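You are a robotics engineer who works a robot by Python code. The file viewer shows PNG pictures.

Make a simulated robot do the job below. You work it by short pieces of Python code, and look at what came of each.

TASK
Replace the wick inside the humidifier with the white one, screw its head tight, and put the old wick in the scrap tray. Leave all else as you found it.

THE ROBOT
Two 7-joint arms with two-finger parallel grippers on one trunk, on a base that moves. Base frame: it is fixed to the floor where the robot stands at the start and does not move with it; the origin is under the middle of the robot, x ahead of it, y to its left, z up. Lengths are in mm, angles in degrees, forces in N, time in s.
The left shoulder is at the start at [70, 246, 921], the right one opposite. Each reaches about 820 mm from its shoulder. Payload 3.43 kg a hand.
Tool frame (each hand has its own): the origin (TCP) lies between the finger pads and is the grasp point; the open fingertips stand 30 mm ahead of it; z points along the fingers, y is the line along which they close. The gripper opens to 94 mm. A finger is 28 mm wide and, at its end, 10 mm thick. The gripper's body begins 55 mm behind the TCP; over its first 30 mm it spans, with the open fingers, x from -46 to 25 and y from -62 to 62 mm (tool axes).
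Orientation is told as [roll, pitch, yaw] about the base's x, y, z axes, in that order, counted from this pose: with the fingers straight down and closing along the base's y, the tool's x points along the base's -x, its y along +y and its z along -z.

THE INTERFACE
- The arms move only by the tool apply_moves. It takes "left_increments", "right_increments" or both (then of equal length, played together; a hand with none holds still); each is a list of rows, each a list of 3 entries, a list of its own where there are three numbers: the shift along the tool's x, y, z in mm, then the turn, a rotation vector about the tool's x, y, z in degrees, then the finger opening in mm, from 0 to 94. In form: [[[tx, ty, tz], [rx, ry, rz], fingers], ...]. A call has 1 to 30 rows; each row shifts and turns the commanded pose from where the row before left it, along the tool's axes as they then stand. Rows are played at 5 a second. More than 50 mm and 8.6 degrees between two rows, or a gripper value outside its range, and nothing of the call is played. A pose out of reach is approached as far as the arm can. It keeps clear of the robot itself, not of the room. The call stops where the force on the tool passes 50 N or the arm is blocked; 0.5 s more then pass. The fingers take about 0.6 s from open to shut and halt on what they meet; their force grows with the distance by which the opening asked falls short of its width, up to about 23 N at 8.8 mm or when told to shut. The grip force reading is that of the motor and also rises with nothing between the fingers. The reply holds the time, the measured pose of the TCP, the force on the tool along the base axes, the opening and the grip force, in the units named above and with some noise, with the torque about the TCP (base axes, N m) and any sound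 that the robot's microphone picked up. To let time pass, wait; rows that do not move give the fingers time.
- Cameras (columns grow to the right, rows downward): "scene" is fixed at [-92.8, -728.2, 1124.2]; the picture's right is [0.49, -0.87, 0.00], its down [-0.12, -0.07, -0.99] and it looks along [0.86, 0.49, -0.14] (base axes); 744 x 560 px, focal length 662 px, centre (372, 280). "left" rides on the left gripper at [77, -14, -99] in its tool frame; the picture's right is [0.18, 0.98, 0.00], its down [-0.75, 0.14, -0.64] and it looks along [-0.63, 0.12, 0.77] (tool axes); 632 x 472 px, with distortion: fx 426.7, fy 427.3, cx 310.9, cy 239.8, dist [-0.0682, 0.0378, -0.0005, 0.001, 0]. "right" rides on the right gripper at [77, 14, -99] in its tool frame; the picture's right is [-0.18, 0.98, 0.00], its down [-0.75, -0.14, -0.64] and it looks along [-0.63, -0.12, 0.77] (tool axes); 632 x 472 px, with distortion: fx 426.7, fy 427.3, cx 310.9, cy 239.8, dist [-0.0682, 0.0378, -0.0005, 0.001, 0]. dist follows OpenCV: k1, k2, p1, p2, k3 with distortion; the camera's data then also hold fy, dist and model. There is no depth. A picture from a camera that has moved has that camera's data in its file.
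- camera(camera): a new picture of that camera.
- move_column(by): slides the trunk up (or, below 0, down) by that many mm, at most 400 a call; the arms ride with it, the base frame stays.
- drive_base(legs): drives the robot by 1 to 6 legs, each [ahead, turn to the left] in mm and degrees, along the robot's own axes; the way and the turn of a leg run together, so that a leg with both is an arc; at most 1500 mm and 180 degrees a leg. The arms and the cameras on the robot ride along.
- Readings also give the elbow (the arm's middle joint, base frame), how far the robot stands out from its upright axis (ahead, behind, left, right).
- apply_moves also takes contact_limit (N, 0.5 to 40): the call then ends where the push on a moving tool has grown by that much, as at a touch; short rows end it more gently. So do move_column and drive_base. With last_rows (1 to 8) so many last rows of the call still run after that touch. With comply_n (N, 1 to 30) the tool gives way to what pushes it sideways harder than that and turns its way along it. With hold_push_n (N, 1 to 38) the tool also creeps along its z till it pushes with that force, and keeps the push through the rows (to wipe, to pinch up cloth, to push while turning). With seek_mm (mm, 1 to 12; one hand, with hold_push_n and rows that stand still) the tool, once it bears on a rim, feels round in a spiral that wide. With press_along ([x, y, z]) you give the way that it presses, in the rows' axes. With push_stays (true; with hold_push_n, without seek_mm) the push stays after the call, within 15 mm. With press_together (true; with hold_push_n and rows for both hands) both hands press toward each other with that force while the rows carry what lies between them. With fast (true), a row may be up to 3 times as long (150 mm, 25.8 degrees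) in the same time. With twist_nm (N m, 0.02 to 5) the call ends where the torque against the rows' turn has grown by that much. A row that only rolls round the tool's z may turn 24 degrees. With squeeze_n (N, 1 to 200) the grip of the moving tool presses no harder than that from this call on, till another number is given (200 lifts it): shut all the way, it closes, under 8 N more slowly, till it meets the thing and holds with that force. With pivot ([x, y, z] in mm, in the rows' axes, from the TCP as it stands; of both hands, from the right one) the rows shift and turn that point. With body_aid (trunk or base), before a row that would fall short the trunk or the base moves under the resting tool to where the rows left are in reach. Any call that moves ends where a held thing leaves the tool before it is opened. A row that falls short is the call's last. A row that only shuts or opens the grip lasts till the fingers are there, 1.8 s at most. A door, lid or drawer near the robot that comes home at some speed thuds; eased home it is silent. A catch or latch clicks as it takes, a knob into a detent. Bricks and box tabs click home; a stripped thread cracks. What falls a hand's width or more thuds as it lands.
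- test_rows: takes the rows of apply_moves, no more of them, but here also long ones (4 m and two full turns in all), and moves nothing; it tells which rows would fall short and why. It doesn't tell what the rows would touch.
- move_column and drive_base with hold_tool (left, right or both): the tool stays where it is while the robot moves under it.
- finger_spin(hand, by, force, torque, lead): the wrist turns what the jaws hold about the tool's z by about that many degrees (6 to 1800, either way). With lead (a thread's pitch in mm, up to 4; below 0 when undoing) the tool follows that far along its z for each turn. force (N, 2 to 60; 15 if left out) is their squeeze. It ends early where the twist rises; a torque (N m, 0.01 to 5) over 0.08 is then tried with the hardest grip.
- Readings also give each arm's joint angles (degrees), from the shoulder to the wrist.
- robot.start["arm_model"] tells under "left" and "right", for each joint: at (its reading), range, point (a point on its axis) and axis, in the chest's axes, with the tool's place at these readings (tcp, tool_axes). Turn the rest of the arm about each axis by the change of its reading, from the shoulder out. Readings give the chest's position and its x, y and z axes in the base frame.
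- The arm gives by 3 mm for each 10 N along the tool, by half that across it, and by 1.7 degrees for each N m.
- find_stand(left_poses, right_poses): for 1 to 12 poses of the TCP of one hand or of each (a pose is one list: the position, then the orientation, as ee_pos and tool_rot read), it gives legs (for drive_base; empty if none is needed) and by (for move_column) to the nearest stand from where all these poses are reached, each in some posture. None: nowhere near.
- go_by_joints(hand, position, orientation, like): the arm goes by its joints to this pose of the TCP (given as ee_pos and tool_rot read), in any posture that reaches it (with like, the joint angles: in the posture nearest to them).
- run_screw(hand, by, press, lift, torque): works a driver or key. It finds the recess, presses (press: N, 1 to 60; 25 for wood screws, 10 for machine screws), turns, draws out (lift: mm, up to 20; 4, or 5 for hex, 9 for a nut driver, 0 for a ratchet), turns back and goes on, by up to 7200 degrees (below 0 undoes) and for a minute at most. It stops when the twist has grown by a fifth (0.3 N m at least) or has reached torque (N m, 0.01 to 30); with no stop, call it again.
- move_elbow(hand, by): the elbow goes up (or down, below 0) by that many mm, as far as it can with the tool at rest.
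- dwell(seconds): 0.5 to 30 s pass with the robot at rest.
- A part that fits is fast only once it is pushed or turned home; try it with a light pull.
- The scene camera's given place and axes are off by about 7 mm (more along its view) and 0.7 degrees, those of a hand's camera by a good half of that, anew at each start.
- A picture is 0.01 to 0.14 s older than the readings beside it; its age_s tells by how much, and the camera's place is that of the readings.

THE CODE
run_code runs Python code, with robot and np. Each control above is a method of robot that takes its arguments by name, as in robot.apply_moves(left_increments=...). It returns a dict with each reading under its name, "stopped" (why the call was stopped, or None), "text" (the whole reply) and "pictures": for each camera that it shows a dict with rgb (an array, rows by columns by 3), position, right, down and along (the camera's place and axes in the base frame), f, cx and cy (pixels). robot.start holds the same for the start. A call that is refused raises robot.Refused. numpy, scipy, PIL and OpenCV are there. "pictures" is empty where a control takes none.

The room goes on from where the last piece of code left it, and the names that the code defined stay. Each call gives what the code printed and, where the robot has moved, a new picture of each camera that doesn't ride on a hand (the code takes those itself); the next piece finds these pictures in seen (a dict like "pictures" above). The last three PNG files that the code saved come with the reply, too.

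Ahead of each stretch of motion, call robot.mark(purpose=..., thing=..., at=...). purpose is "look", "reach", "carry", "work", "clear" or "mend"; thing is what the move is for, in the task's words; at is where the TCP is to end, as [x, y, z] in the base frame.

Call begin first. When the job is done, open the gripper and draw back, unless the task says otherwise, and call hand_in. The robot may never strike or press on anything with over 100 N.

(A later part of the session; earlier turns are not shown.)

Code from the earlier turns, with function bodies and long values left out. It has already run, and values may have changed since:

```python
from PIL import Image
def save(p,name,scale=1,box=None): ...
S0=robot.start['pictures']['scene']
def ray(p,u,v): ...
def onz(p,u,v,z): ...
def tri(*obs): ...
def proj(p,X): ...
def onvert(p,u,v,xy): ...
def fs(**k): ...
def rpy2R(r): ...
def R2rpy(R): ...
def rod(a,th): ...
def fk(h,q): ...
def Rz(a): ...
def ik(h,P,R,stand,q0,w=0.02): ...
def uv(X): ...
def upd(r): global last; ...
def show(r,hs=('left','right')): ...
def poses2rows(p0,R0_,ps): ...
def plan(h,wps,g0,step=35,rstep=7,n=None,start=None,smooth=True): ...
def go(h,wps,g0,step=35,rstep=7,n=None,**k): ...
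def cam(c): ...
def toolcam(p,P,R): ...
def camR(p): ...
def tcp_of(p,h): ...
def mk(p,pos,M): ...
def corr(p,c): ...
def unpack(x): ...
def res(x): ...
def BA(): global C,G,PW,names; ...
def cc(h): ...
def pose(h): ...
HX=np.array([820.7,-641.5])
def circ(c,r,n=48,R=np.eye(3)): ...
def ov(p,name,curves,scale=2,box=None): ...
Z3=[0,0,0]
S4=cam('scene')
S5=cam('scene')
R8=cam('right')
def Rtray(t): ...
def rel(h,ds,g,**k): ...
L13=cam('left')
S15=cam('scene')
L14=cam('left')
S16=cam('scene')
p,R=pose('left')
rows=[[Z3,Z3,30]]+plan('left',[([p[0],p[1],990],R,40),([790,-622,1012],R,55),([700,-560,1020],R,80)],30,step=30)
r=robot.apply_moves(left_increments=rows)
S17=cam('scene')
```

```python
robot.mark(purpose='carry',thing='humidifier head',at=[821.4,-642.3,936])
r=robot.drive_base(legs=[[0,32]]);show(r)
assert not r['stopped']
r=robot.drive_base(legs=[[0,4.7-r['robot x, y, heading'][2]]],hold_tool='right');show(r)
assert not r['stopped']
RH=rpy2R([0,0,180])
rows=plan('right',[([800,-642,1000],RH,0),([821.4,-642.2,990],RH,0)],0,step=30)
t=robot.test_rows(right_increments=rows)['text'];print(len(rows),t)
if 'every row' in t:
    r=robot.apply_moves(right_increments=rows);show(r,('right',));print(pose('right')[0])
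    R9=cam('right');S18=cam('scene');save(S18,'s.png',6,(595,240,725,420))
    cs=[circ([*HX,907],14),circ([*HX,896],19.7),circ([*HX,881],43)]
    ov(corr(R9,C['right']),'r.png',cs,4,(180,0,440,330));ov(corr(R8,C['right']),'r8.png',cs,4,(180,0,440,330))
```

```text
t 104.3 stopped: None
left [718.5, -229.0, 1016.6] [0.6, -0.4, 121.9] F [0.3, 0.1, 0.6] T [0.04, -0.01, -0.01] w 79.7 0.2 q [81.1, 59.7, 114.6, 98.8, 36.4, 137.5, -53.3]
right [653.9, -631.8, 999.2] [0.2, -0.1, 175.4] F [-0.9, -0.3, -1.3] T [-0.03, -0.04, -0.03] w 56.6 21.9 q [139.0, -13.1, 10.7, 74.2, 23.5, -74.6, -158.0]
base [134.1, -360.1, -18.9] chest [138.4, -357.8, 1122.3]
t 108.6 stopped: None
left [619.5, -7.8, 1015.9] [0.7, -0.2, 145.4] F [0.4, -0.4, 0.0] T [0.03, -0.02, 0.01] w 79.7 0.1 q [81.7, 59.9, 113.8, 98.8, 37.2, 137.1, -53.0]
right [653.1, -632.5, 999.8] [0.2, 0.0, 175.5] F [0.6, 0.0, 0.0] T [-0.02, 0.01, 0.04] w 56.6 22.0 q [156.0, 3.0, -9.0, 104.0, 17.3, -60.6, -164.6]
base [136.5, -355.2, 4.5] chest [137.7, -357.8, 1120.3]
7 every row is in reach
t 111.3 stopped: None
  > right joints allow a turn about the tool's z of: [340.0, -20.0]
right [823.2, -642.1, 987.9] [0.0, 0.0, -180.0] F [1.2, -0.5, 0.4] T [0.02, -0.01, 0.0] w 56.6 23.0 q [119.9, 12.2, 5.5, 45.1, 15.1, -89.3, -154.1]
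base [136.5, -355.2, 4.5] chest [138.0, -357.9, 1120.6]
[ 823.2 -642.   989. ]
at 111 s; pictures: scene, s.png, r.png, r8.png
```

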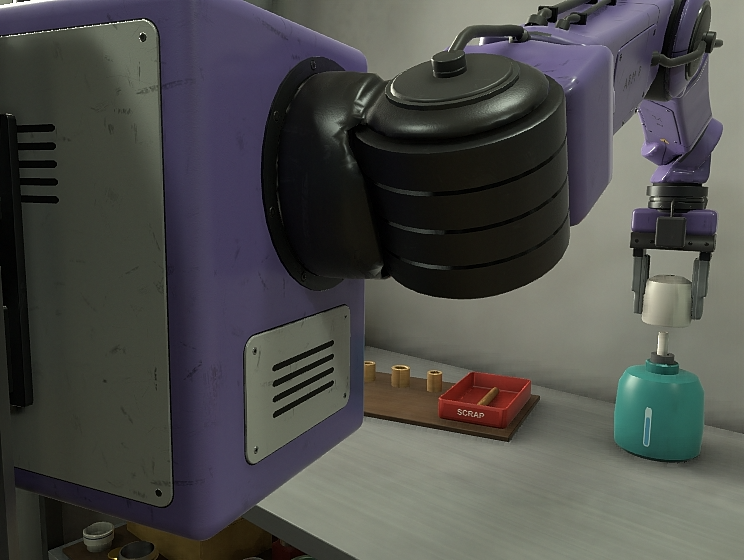

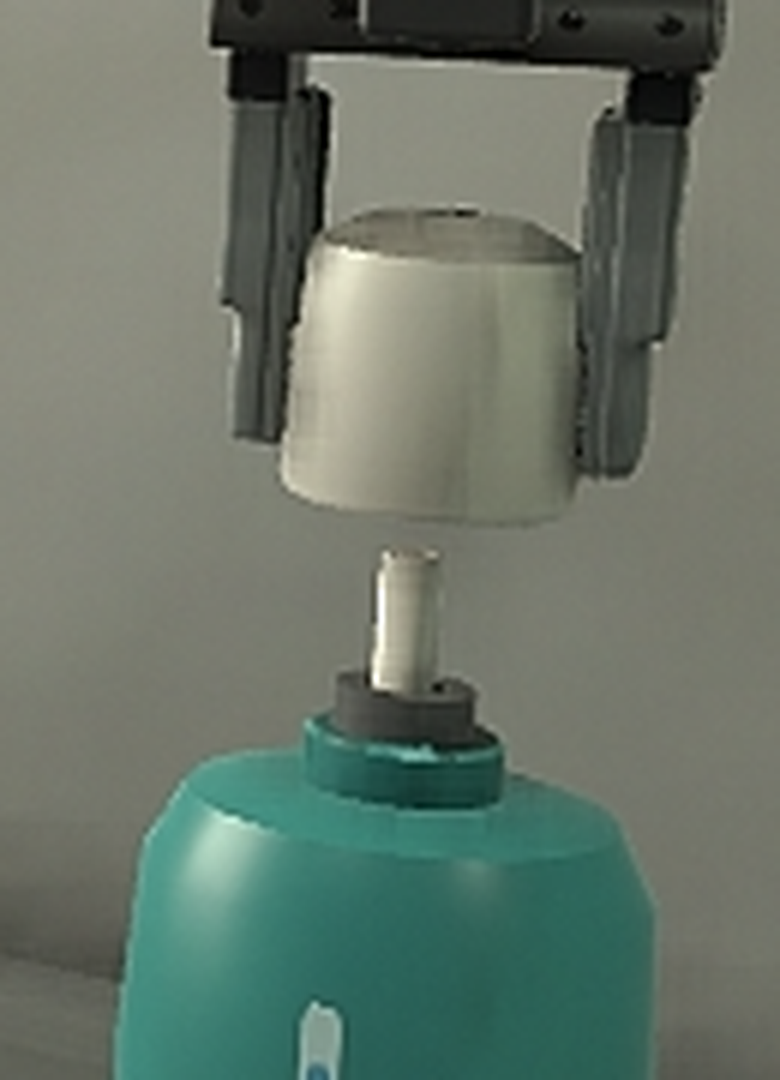

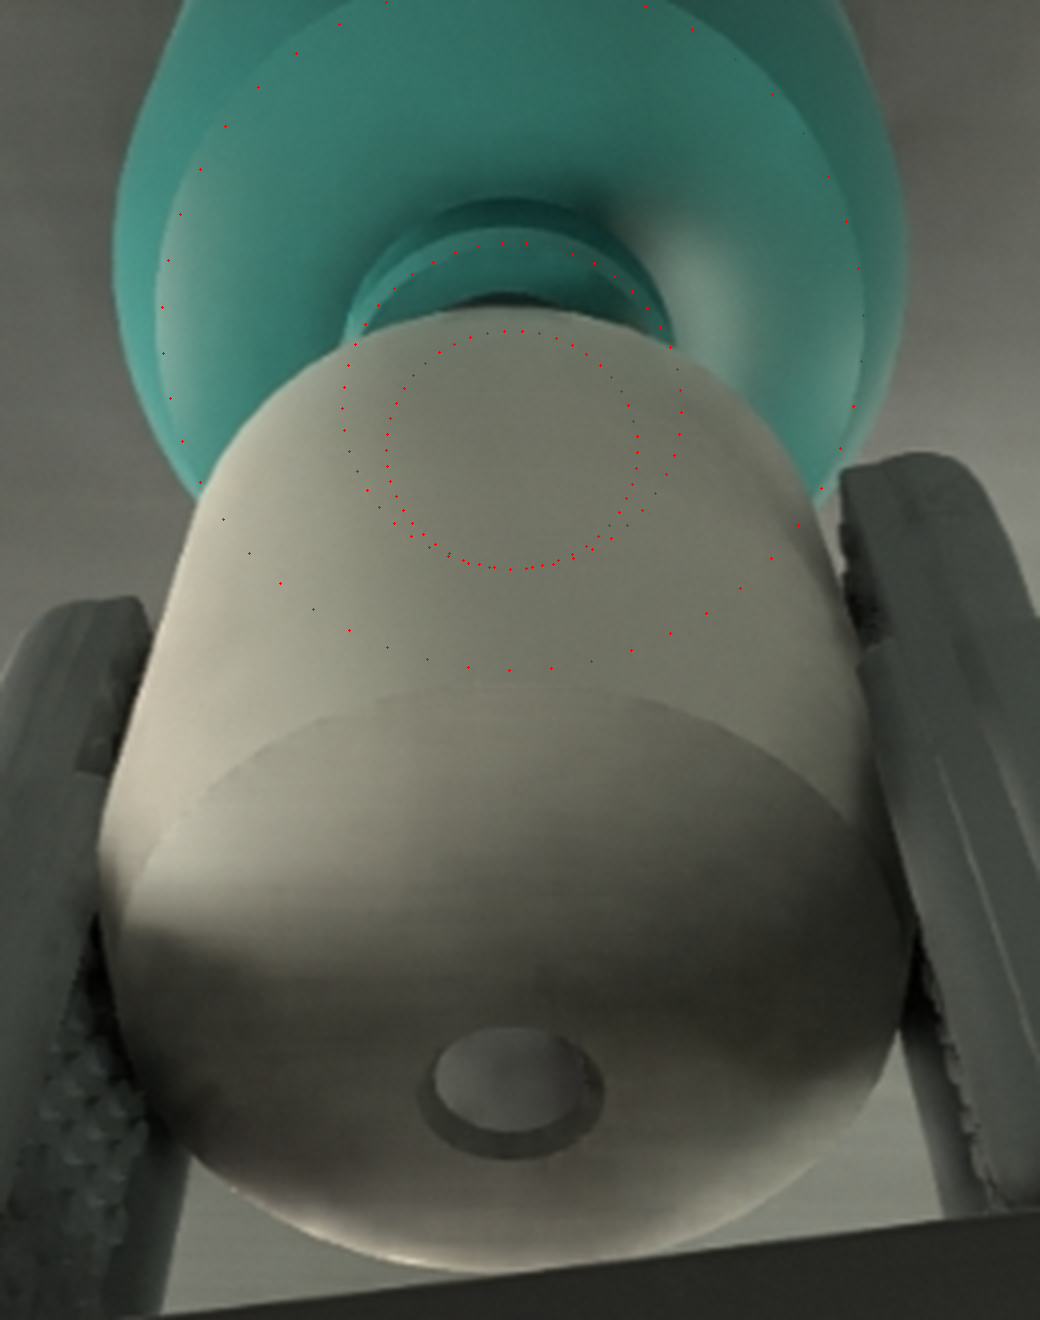

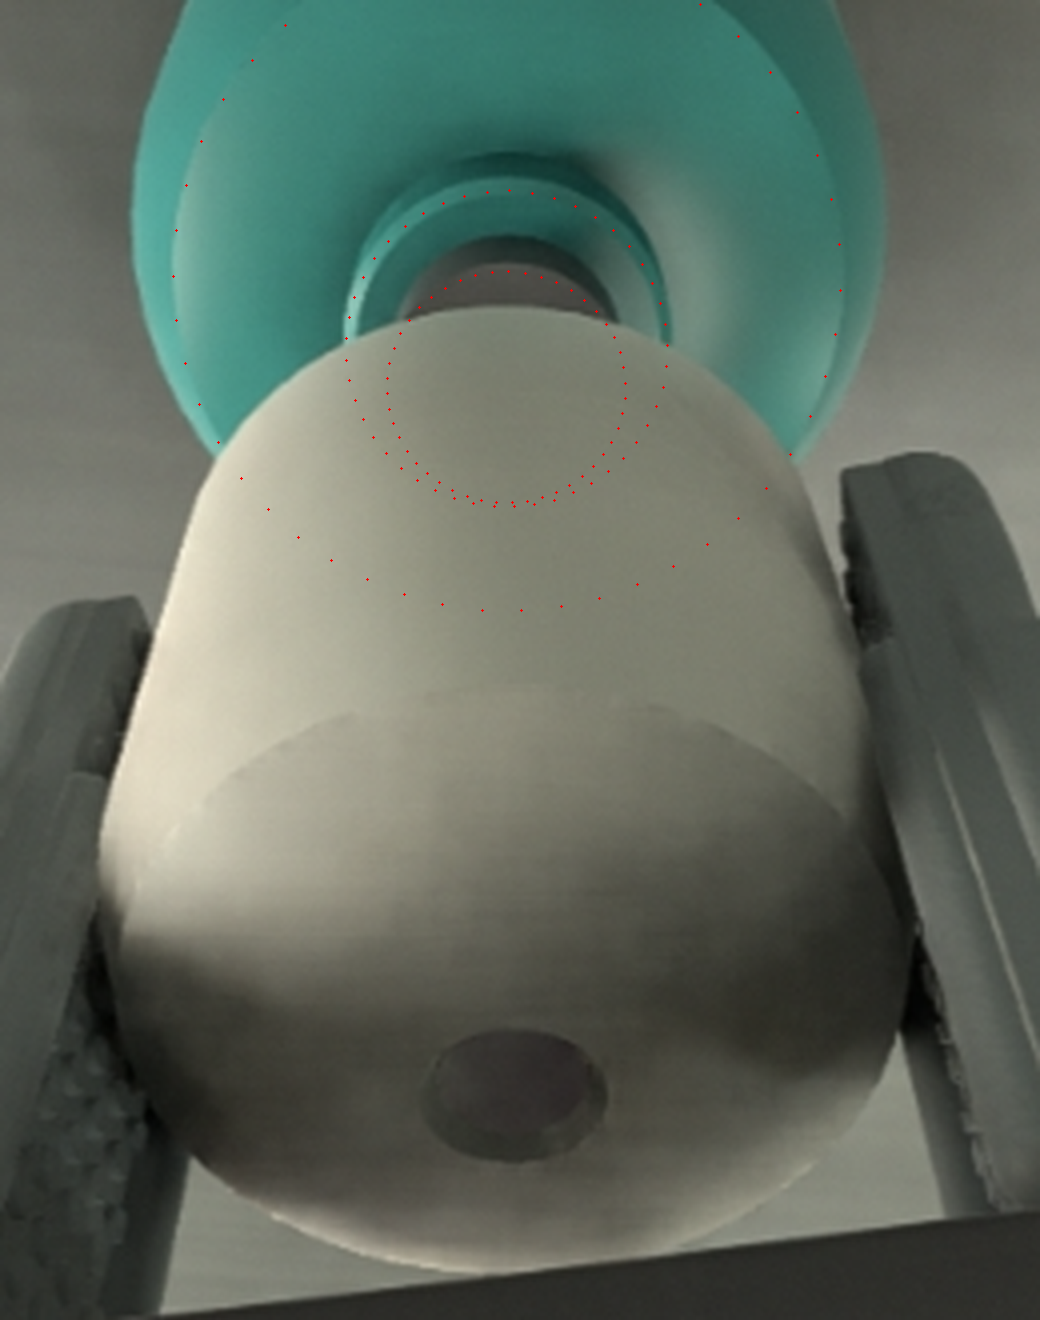

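```python
r=rel('right',[[-.8,.2,-5],[-.7,.1,-5]]+[[0,0,-5]]*8+[[0,0,-2]]*7,0,contact_limit=5)
S19=cam('scene');save(S19,'s.png',5,(595,280,725,475));save(cam('right'),'r.png',1.5)
```

```text
t 115.2 stopped: stopped in row 17 (right hand): the force on the tool changed by as much as was asked; the commanded pose now lies on the row's line, as far along as the tool got
  > right joints allow a turn about the tool's z of: [340.0, -20.0]
  > stopped in row 17 (right hand): the force on the tool changed by as much as was asked; the commanded pose now lies on the row's line, as far along as the tool got
right [821.2, -640.9, 931.7] [0.3, -0.2, -179.9] F [2.8, 0.7, 0.3] T [0.0, -0.01, 0.02] w 56.7 22.4 q [115.7, 12.2, 5.2, 47.6, 11.9, -81.0, -156.9]
base [136.5, -355.2, 4.5] chest [138.1, -357.6, 1120.6]
[ 820.3 -641.8  932.4]
at 115 s; pictures: scene, s.png, r.png
```

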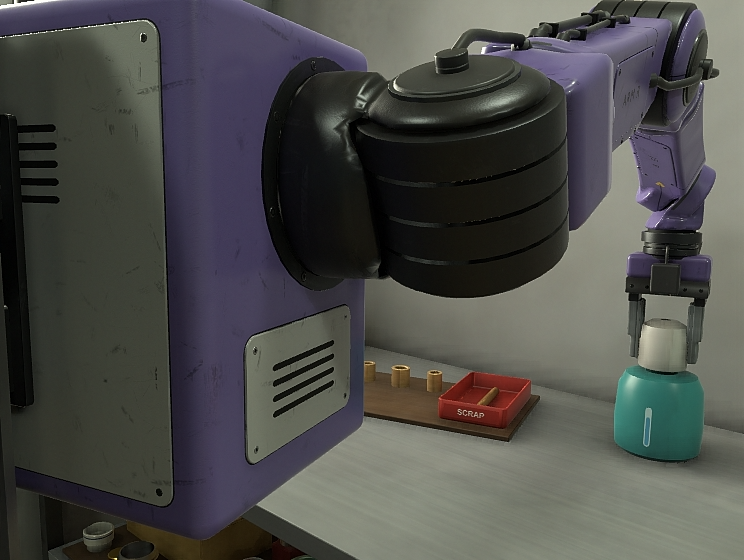

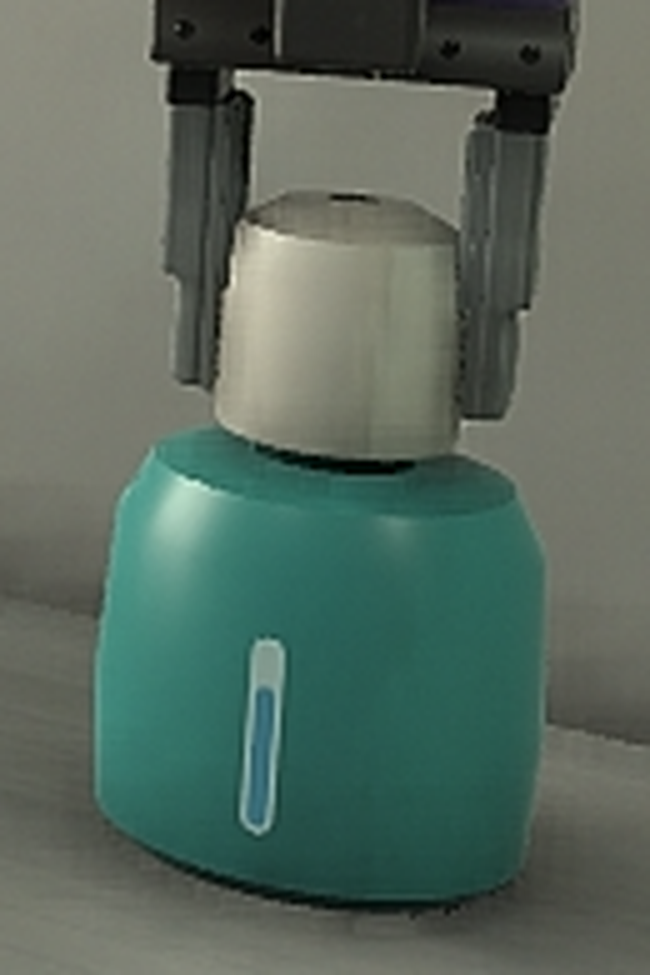

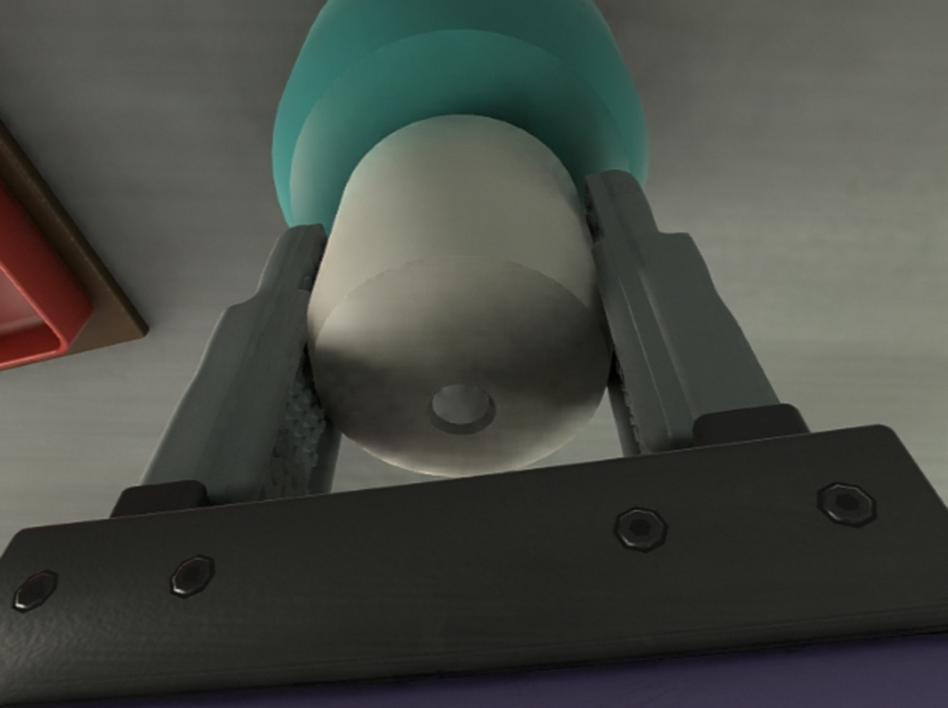

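```python
robot.mark(purpose='work',thing='humidifier head',at=[821.3,-641.7,925])
p,R=pose('right')
rows=[[(R.T@[.9,.2,0]).tolist(),[0,0,6],0]]+[[Z3,[0,0,15],0]]*21
try:
    r=robot.apply_moves(right_increments=rows,hold_push_n=5,twist_nm=0.3)
    show(r,('right',));print(pose('right')[0])
    S20=cam('scene');save(S20,'s.png',5,(595,280,725,475));save(cam('right'),'r.png',1.5)
except robot.Refused as e: print(e)
```

```text
t 120.2 stopped: None
  > right joints allow a turn about the tool's z of: [20.0, -350.0]
right [821.0, -642.1, 928.8] [0.4, -0.1, -141.0] F [1.4, 1.1, 3.2] T [-0.25, -0.06, 0.02] w 56.7 21.9 q [112.0, -4.1, -30.1, 47.9, 54.9, -83.2, 149.4]
base [136.5, -355.2, 4.5] chest [137.4, -357.3, 1120.7]
[ 820.2 -640.8  930.2]
at 120 s; pictures: scene, s.png, r.png
```

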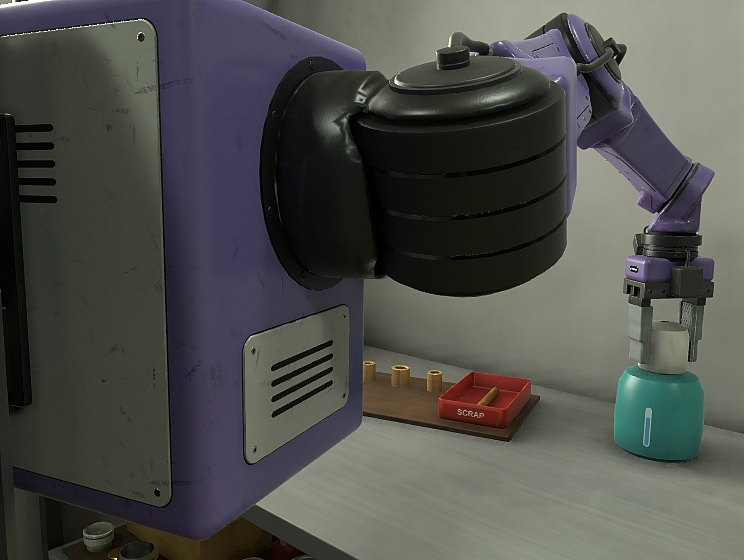

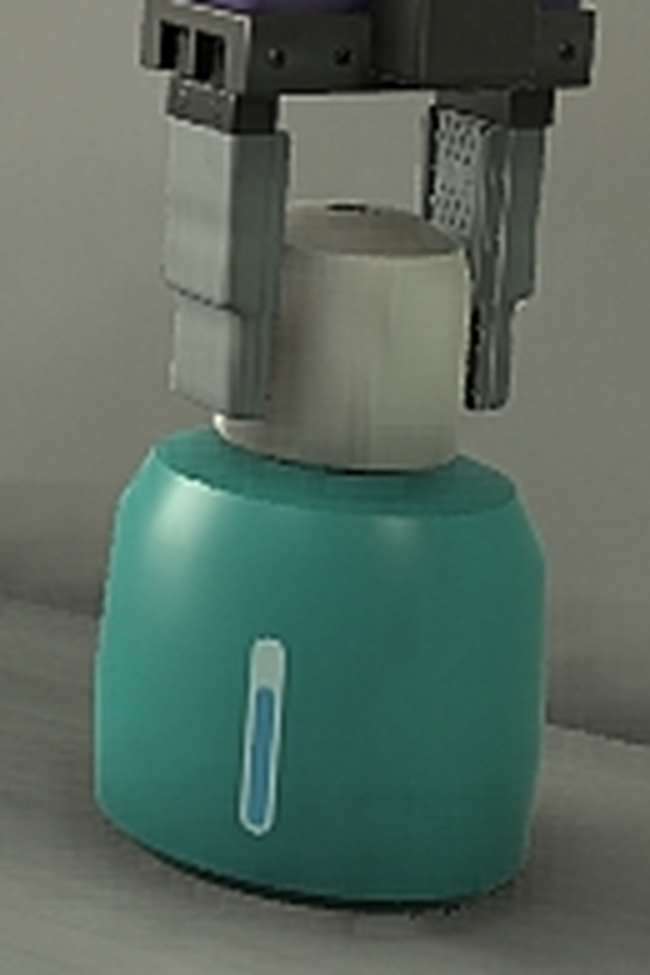

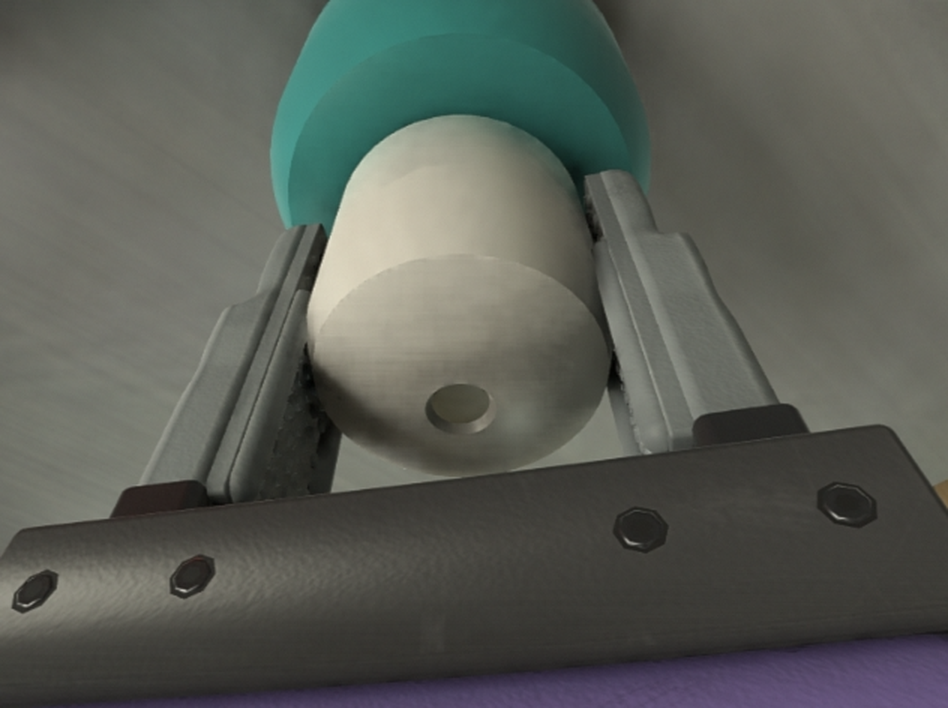

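```python
def regrip(back,dz=0,lean=None):
    n=int(np.ceil(back/23))
    rows=[[Z3,Z3,72]]
    if dz or lean is not None: rows.append([[0,0,dz],(lean if lean is not None else Z3),72])
    rows+=[[Z3,[0,0,-back/n],72]]*n+[[Z3,Z3,0]]
    r=robot.apply_moves(right_increments=rows);show(r,('right',));print(pose('right')[0]);return r
r=regrip(280,2)
assert not r['stopped']
r=robot.apply_moves(right_increments=[[Z3,[0,0,14],0]]*20,hold_push_n=10,twist_nm=0.2)
show(r,('right',));print(pose('right')[0])
S21=cam('scene');save(S21,'s.png',5,(595,280,725,475));save(cam('right'),'r.png',1.5)
```

```text
t 125.1 stopped: None
  > right joints allow a turn about the tool's z of: [300.0, -70.0]
right [820.3, -641.1, 923.7] [0.3, -0.1, 139.4] F [0.2, -0.6, 0.2] T [-0.07, 0.05, 0.03] w 57.2 23.0 q [114.5, 13.8, 8.9, 47.0, 8.1, -81.1, -114.9]
base [136.5, -355.2, 4.5] chest [137.7, -357.8, 1120.1]
[ 820.7 -641.   923.5]
t 129.8 stopped: None
  > right joints allow a turn about the tool's z of: [20.0, -350.0]
right [820.3, -640.0, 920.1] [0.3, -0.1, -140.7] F [2.7, 0.6, 9.4] T [-0.17, 0.1, 0.01] w 57.2 23.0 q [111.9, -2.4, -26.3, 47.4, 50.2, -81.8, 150.2]
base [136.5, -355.2, 4.5] chest [136.5, -356.4, 1119.5]
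[ 821.4 -641.6  921.9]
at 130 s; pictures: scene, s.png, r.png
```

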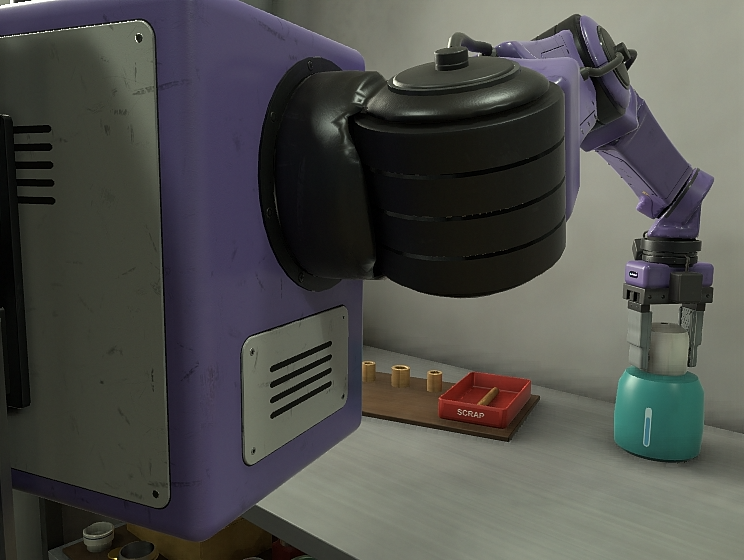

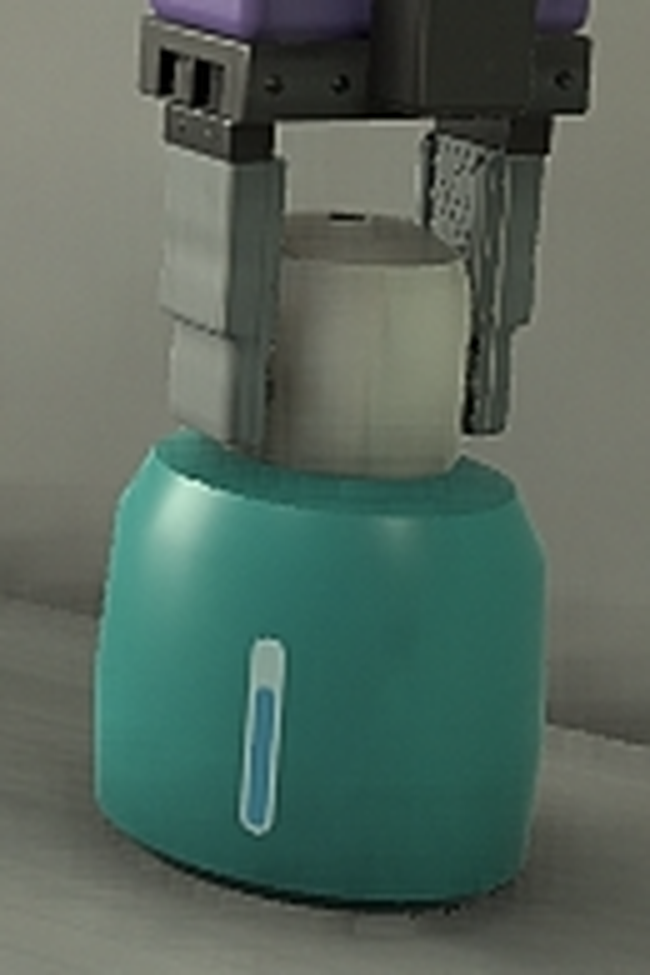

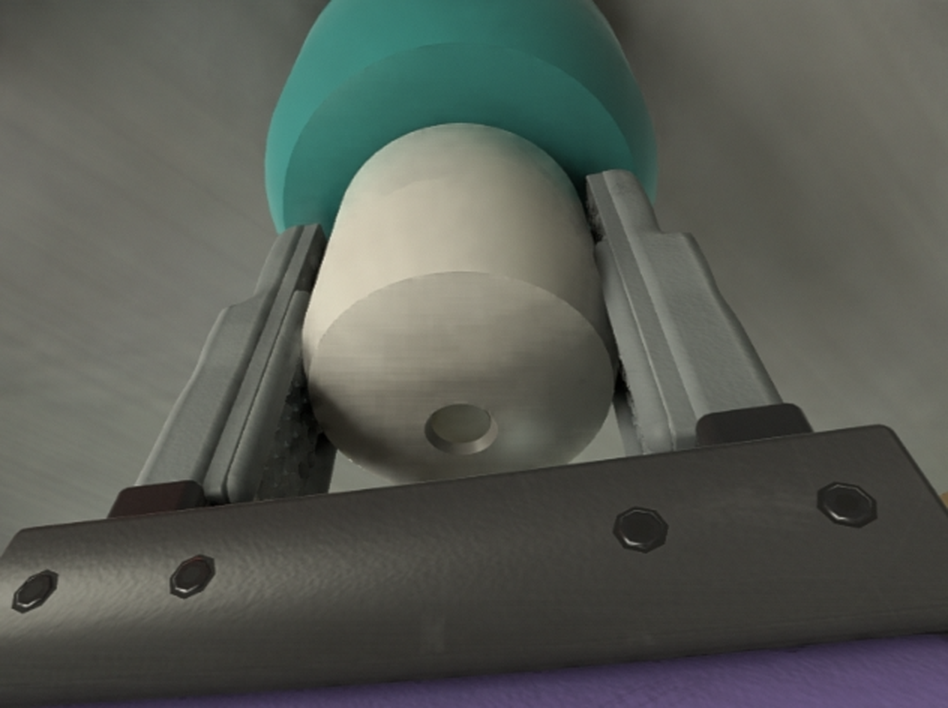

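```python
n=9;back=200
rows=[[[0,0,-4],Z3,72]]+[[Z3,[0,0,-back/n],72]]*n+[[Z3,Z3,0]]
rows.insert(1,[[0,0,-1],Z3,72])
r=robot.apply_moves(right_increments=rows);show(r,('right',))
assert not r['stopped']
r=robot.apply_moves(right_increments=[[Z3,[0,0,10],0]]*6+[[Z3,[0,0,4],0]]*24,hold_push_n=8,twist_nm=0.2)
show(r,('right',));print(pose('right')[0])
S22=cam('scene');save(S22,'s.png',5,(595,280,725,475));save(cam('right'),'r.png',1.5)
```

```text
t 133.2 stopped: None
  > right joints allow a turn about the tool's z of: [220.0, -150.0]
right [821.0, -641.3, 921.0] [0.1, 0.2, 59.4] F [-0.9, 0.4, -0.3] T [0.01, -0.05, -0.04] w 57.1 22.5 q [114.8, 10.5, 1.5, 47.4, 16.3, -79.7, -38.6]
base [136.5, -355.2, 4.5] chest [137.6, -357.3, 1122.1]
t 139.4 stopped: stopped in row 23 (right hand): the torque grew by the amount asked; the commanded pose is now the measured one
  > right joints allow a turn about the tool's z of: [100.0, -270.0]
  > stopped in row 23 (right hand): the torque grew by the amount asked; the commanded pose is now the measured one
right [822.2, -641.9, 920.1] [-0.2, -0.2, -61.0] F [-1.7, -0.8, 1.7] T [0.02, 0.1, -0.2] w 56.4 21.8 q [113.6, 2.7, -15.1, 47.2, 36.4, -79.9, 74.5]
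base [136.5, -355.2, 4.5] chest [137.2, -357.2, 1122.0]
[ 821.1 -641.8  919.7]
at 139 s; pictures: scene, s.png, r.png
```

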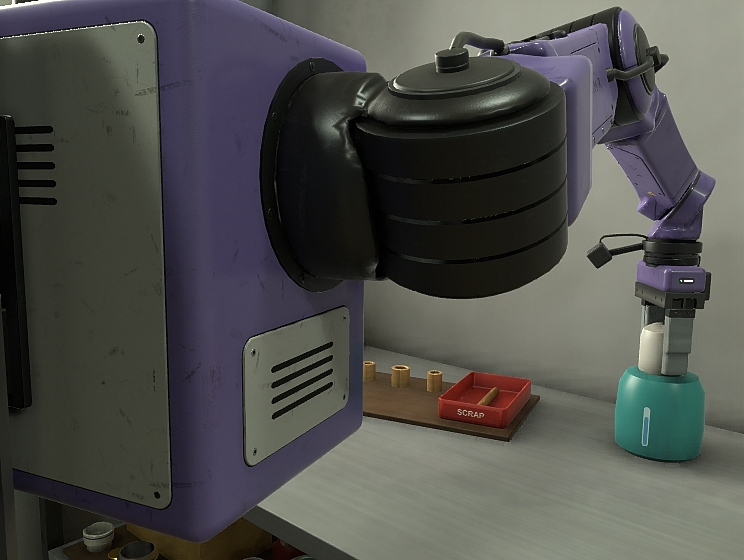

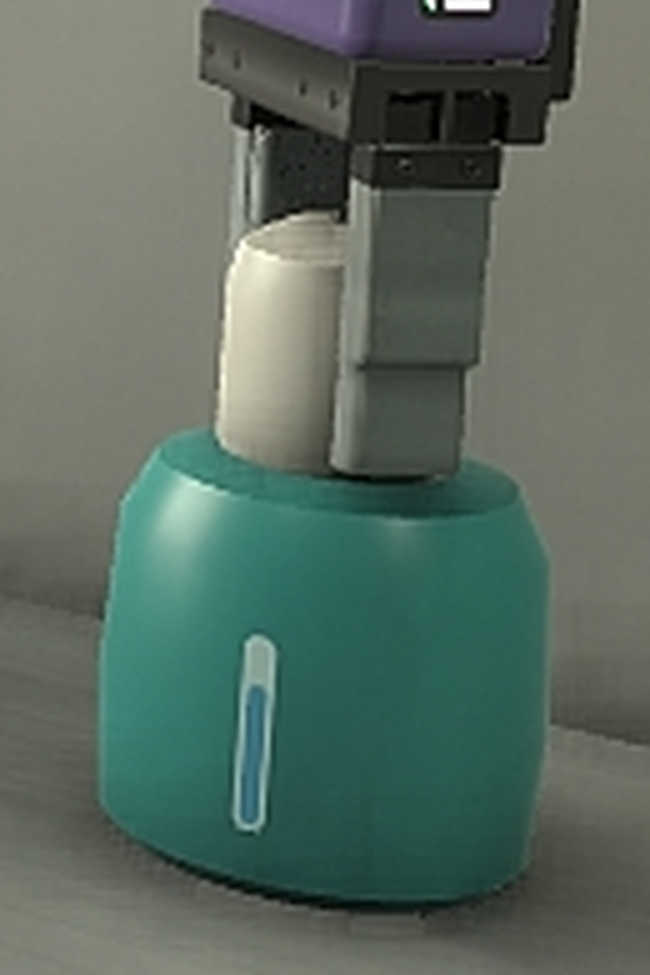

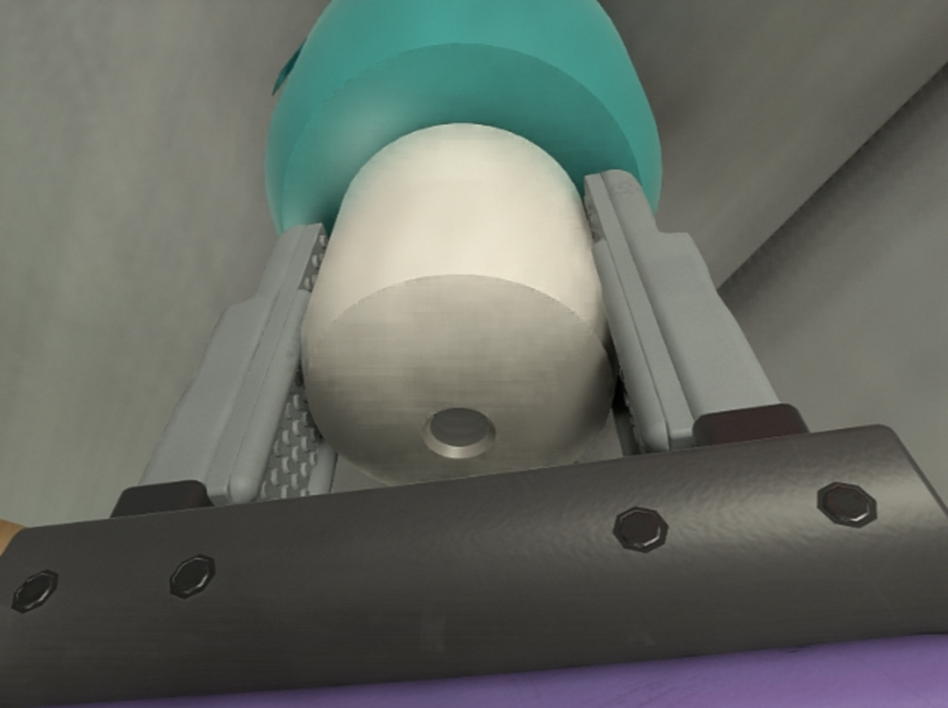

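```python
def gauge(S):
    a=np.asarray(S['rgb']).astype(float)[420:442,625:675,0].mean(0);b=np.clip(a-np.median(a)-15,0,None);return 625.5+(b*np.arange(len(b))).sum()/b.sum()
print([round(gauge(s),2) for s in (S0,S4,S5,S21,S22)])
r=robot.apply_moves(right_increments=[[Z3,[0,0,1.2],0]]*6,hold_push_n=9)
show(r,('right',));print(pose('right')[0])
S23=cam('scene');print(gauge(S23));save(S23,'s.png',5,(595,280,725,475));save(cam('right'),'r.png',1.5)
```

```text
[np.float64(643.39), np.float64(645.45), np.float64(646.66), np.float64(647.28), np.float64(645.48)]
t 141.3 stopped: None
  > right joints allow a turn about the tool's z of: [90.0, -280.0]
right [821.3, -640.7, 919.3] [0.0, -0.2, -66.7] F [-1.0, 1.2, 7.5] T [-0.01, 0.12, 0.45] w 56.4 21.9 q [113.2, 2.4, -15.8, 46.7, 37.2, -80.2, 80.3]
base [136.5, -355.2, 4.5] chest [136.5, -356.6, 1120.7]
[ 821.6 -640.5  918.9]
642.1615690168818
at 141 s; pictures: scene, s.png, r.png
```

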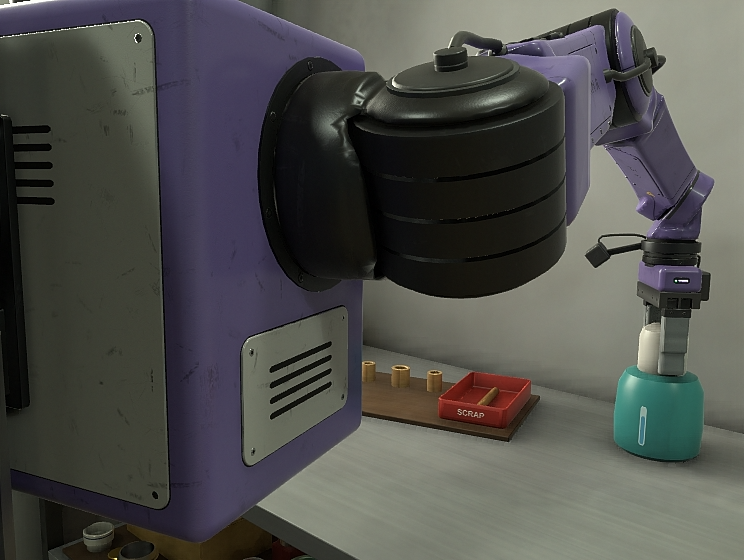

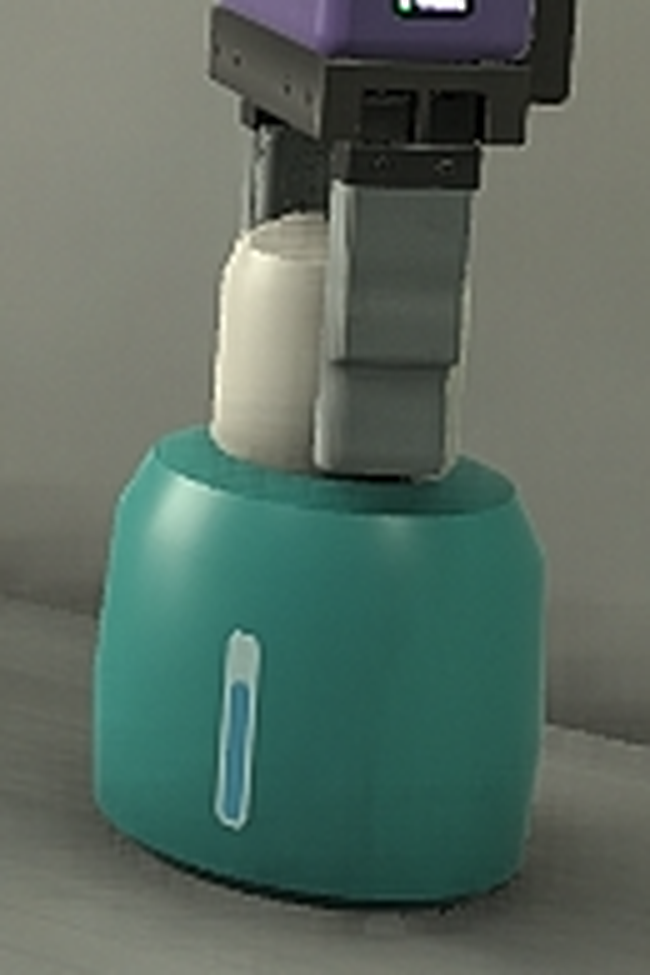

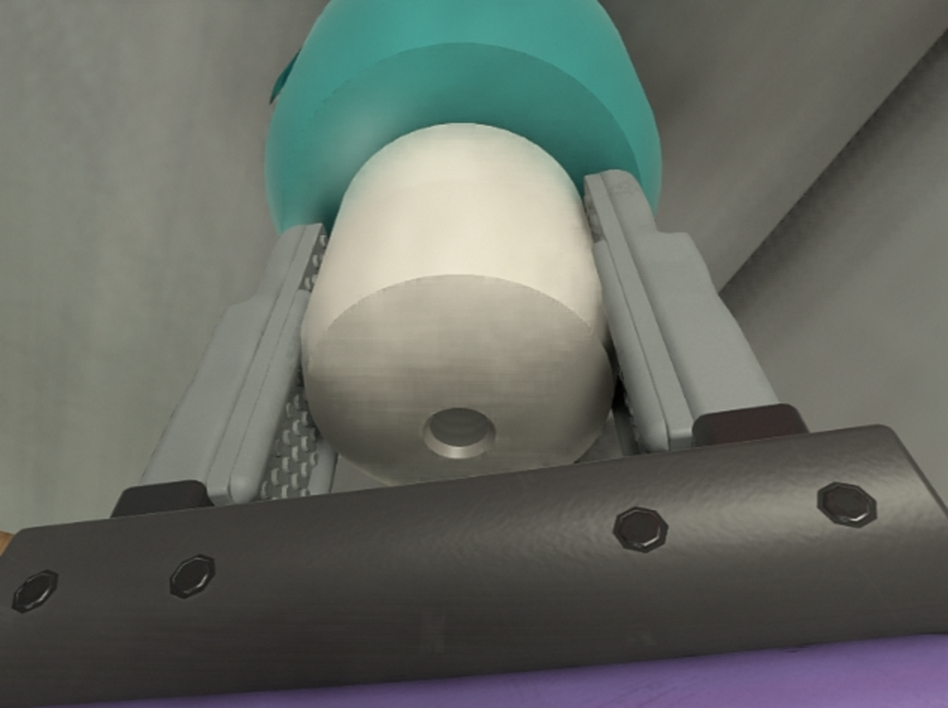

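```python
robot.mark(purpose='clear',thing='humidifier head',at=[700,-620,1050])
p,R=pose('right')
rows=[[[0,0,-2],Z3,0],[Z3,Z3,90]]+plan('right',[([p[0],p[1],1000],R,90),([795,-636,1030],R,90),([700,-620,1050],R,90)],90,step=30)
print(robot.test_rows(right_increments=rows)['text'])
r=robot.apply_moves(right_increments=rows);show(r)
S24=cam('scene');print(gauge(S24))
a=Image.fromarray(np.hstack([np.asarray(S0['rgb'])[305:475,595:725],np.asarray(S24['rgb'])[305:475,595:725]]).astype(np.uint8));a.resize((a.width*5,a.height*5),Image.LANCZOS).save('cmp.png')
save(S24,'s.png',4,(330,320,600,460))
```

```text
every row is in reach
t 144.1 stopped: None
  > right joints allow a turn about the tool's z of: [70.0, -310.0]
left [620.1, -9.2, 1016.5] [0.8, -0.2, 145.4] F [0.2, 1.0, -0.8] T [0.0, 0.02, 0.02] w 79.7 0.1 q [81.8, 59.8, 113.8, 98.8, 37.2, 137.1, -53.0]
right [699.9, -619.4, 1049.1] [0.0, -0.3, -67.8] F [0.0, -0.1, -0.1] T [-0.04, 0.02, 0.0] w 90.7 0.1 q [150.7, -6.2, -15.1, 89.2, 34.9, -75.5, 77.1]
base [136.5, -355.2, 4.5] chest [138.7, -357.4, 1120.9]
642.1576875259013
at 144 s; pictures: scene, cmp.png, s.png
```

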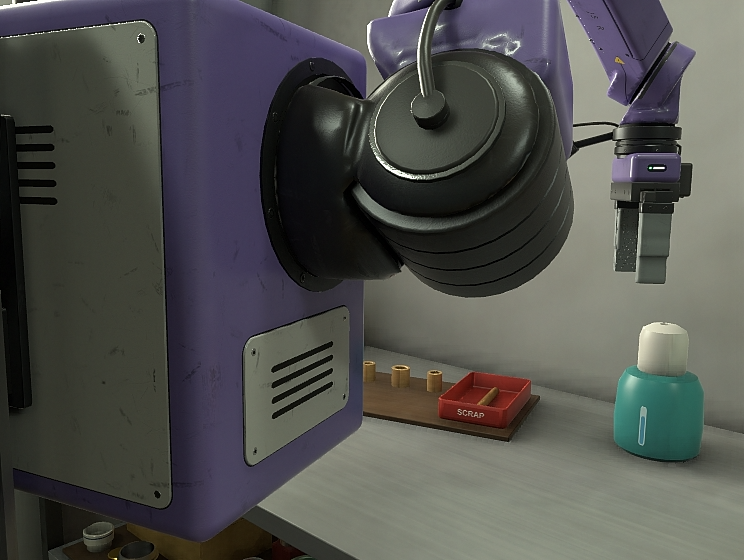

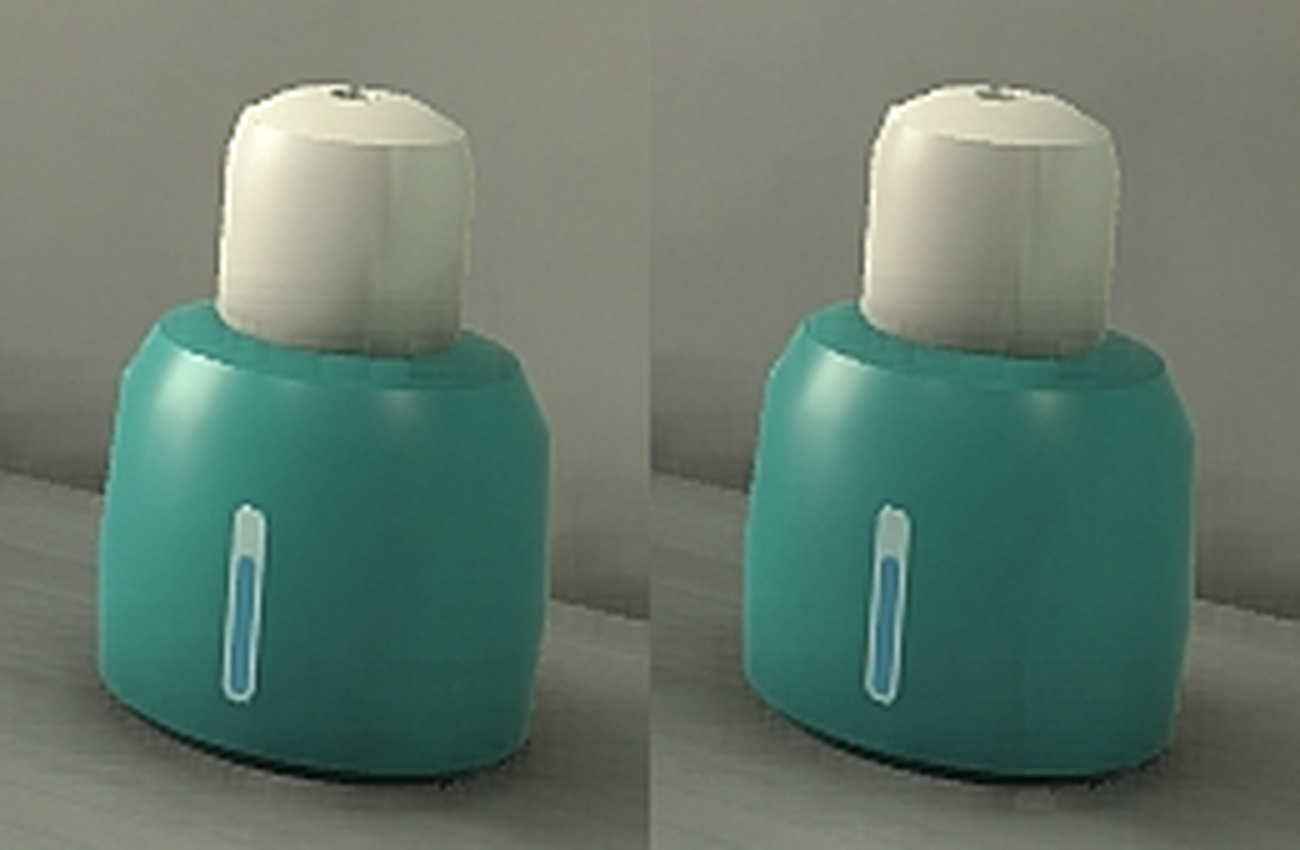

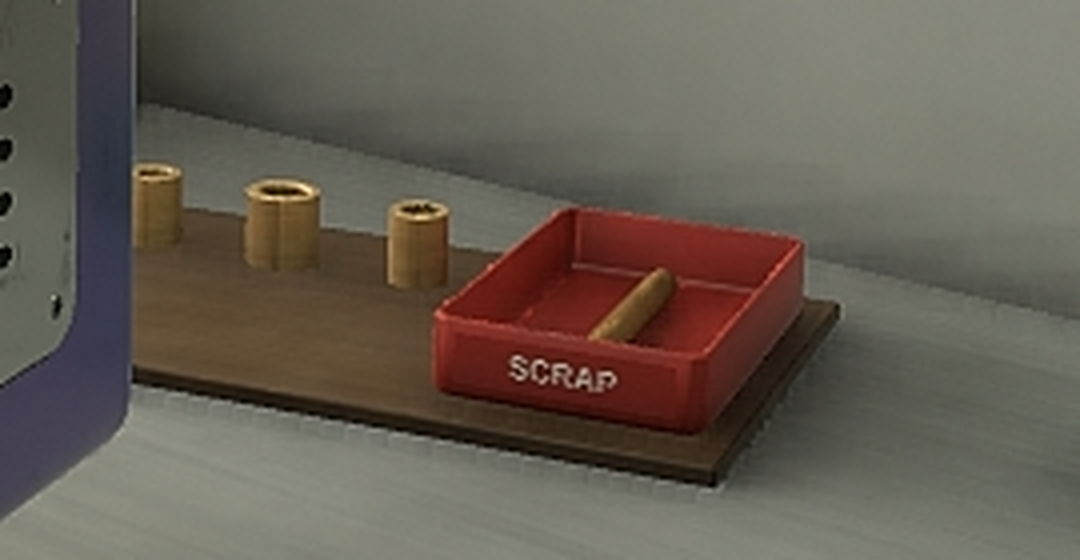

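Request:
hand_in()

```text
Handed in.
```

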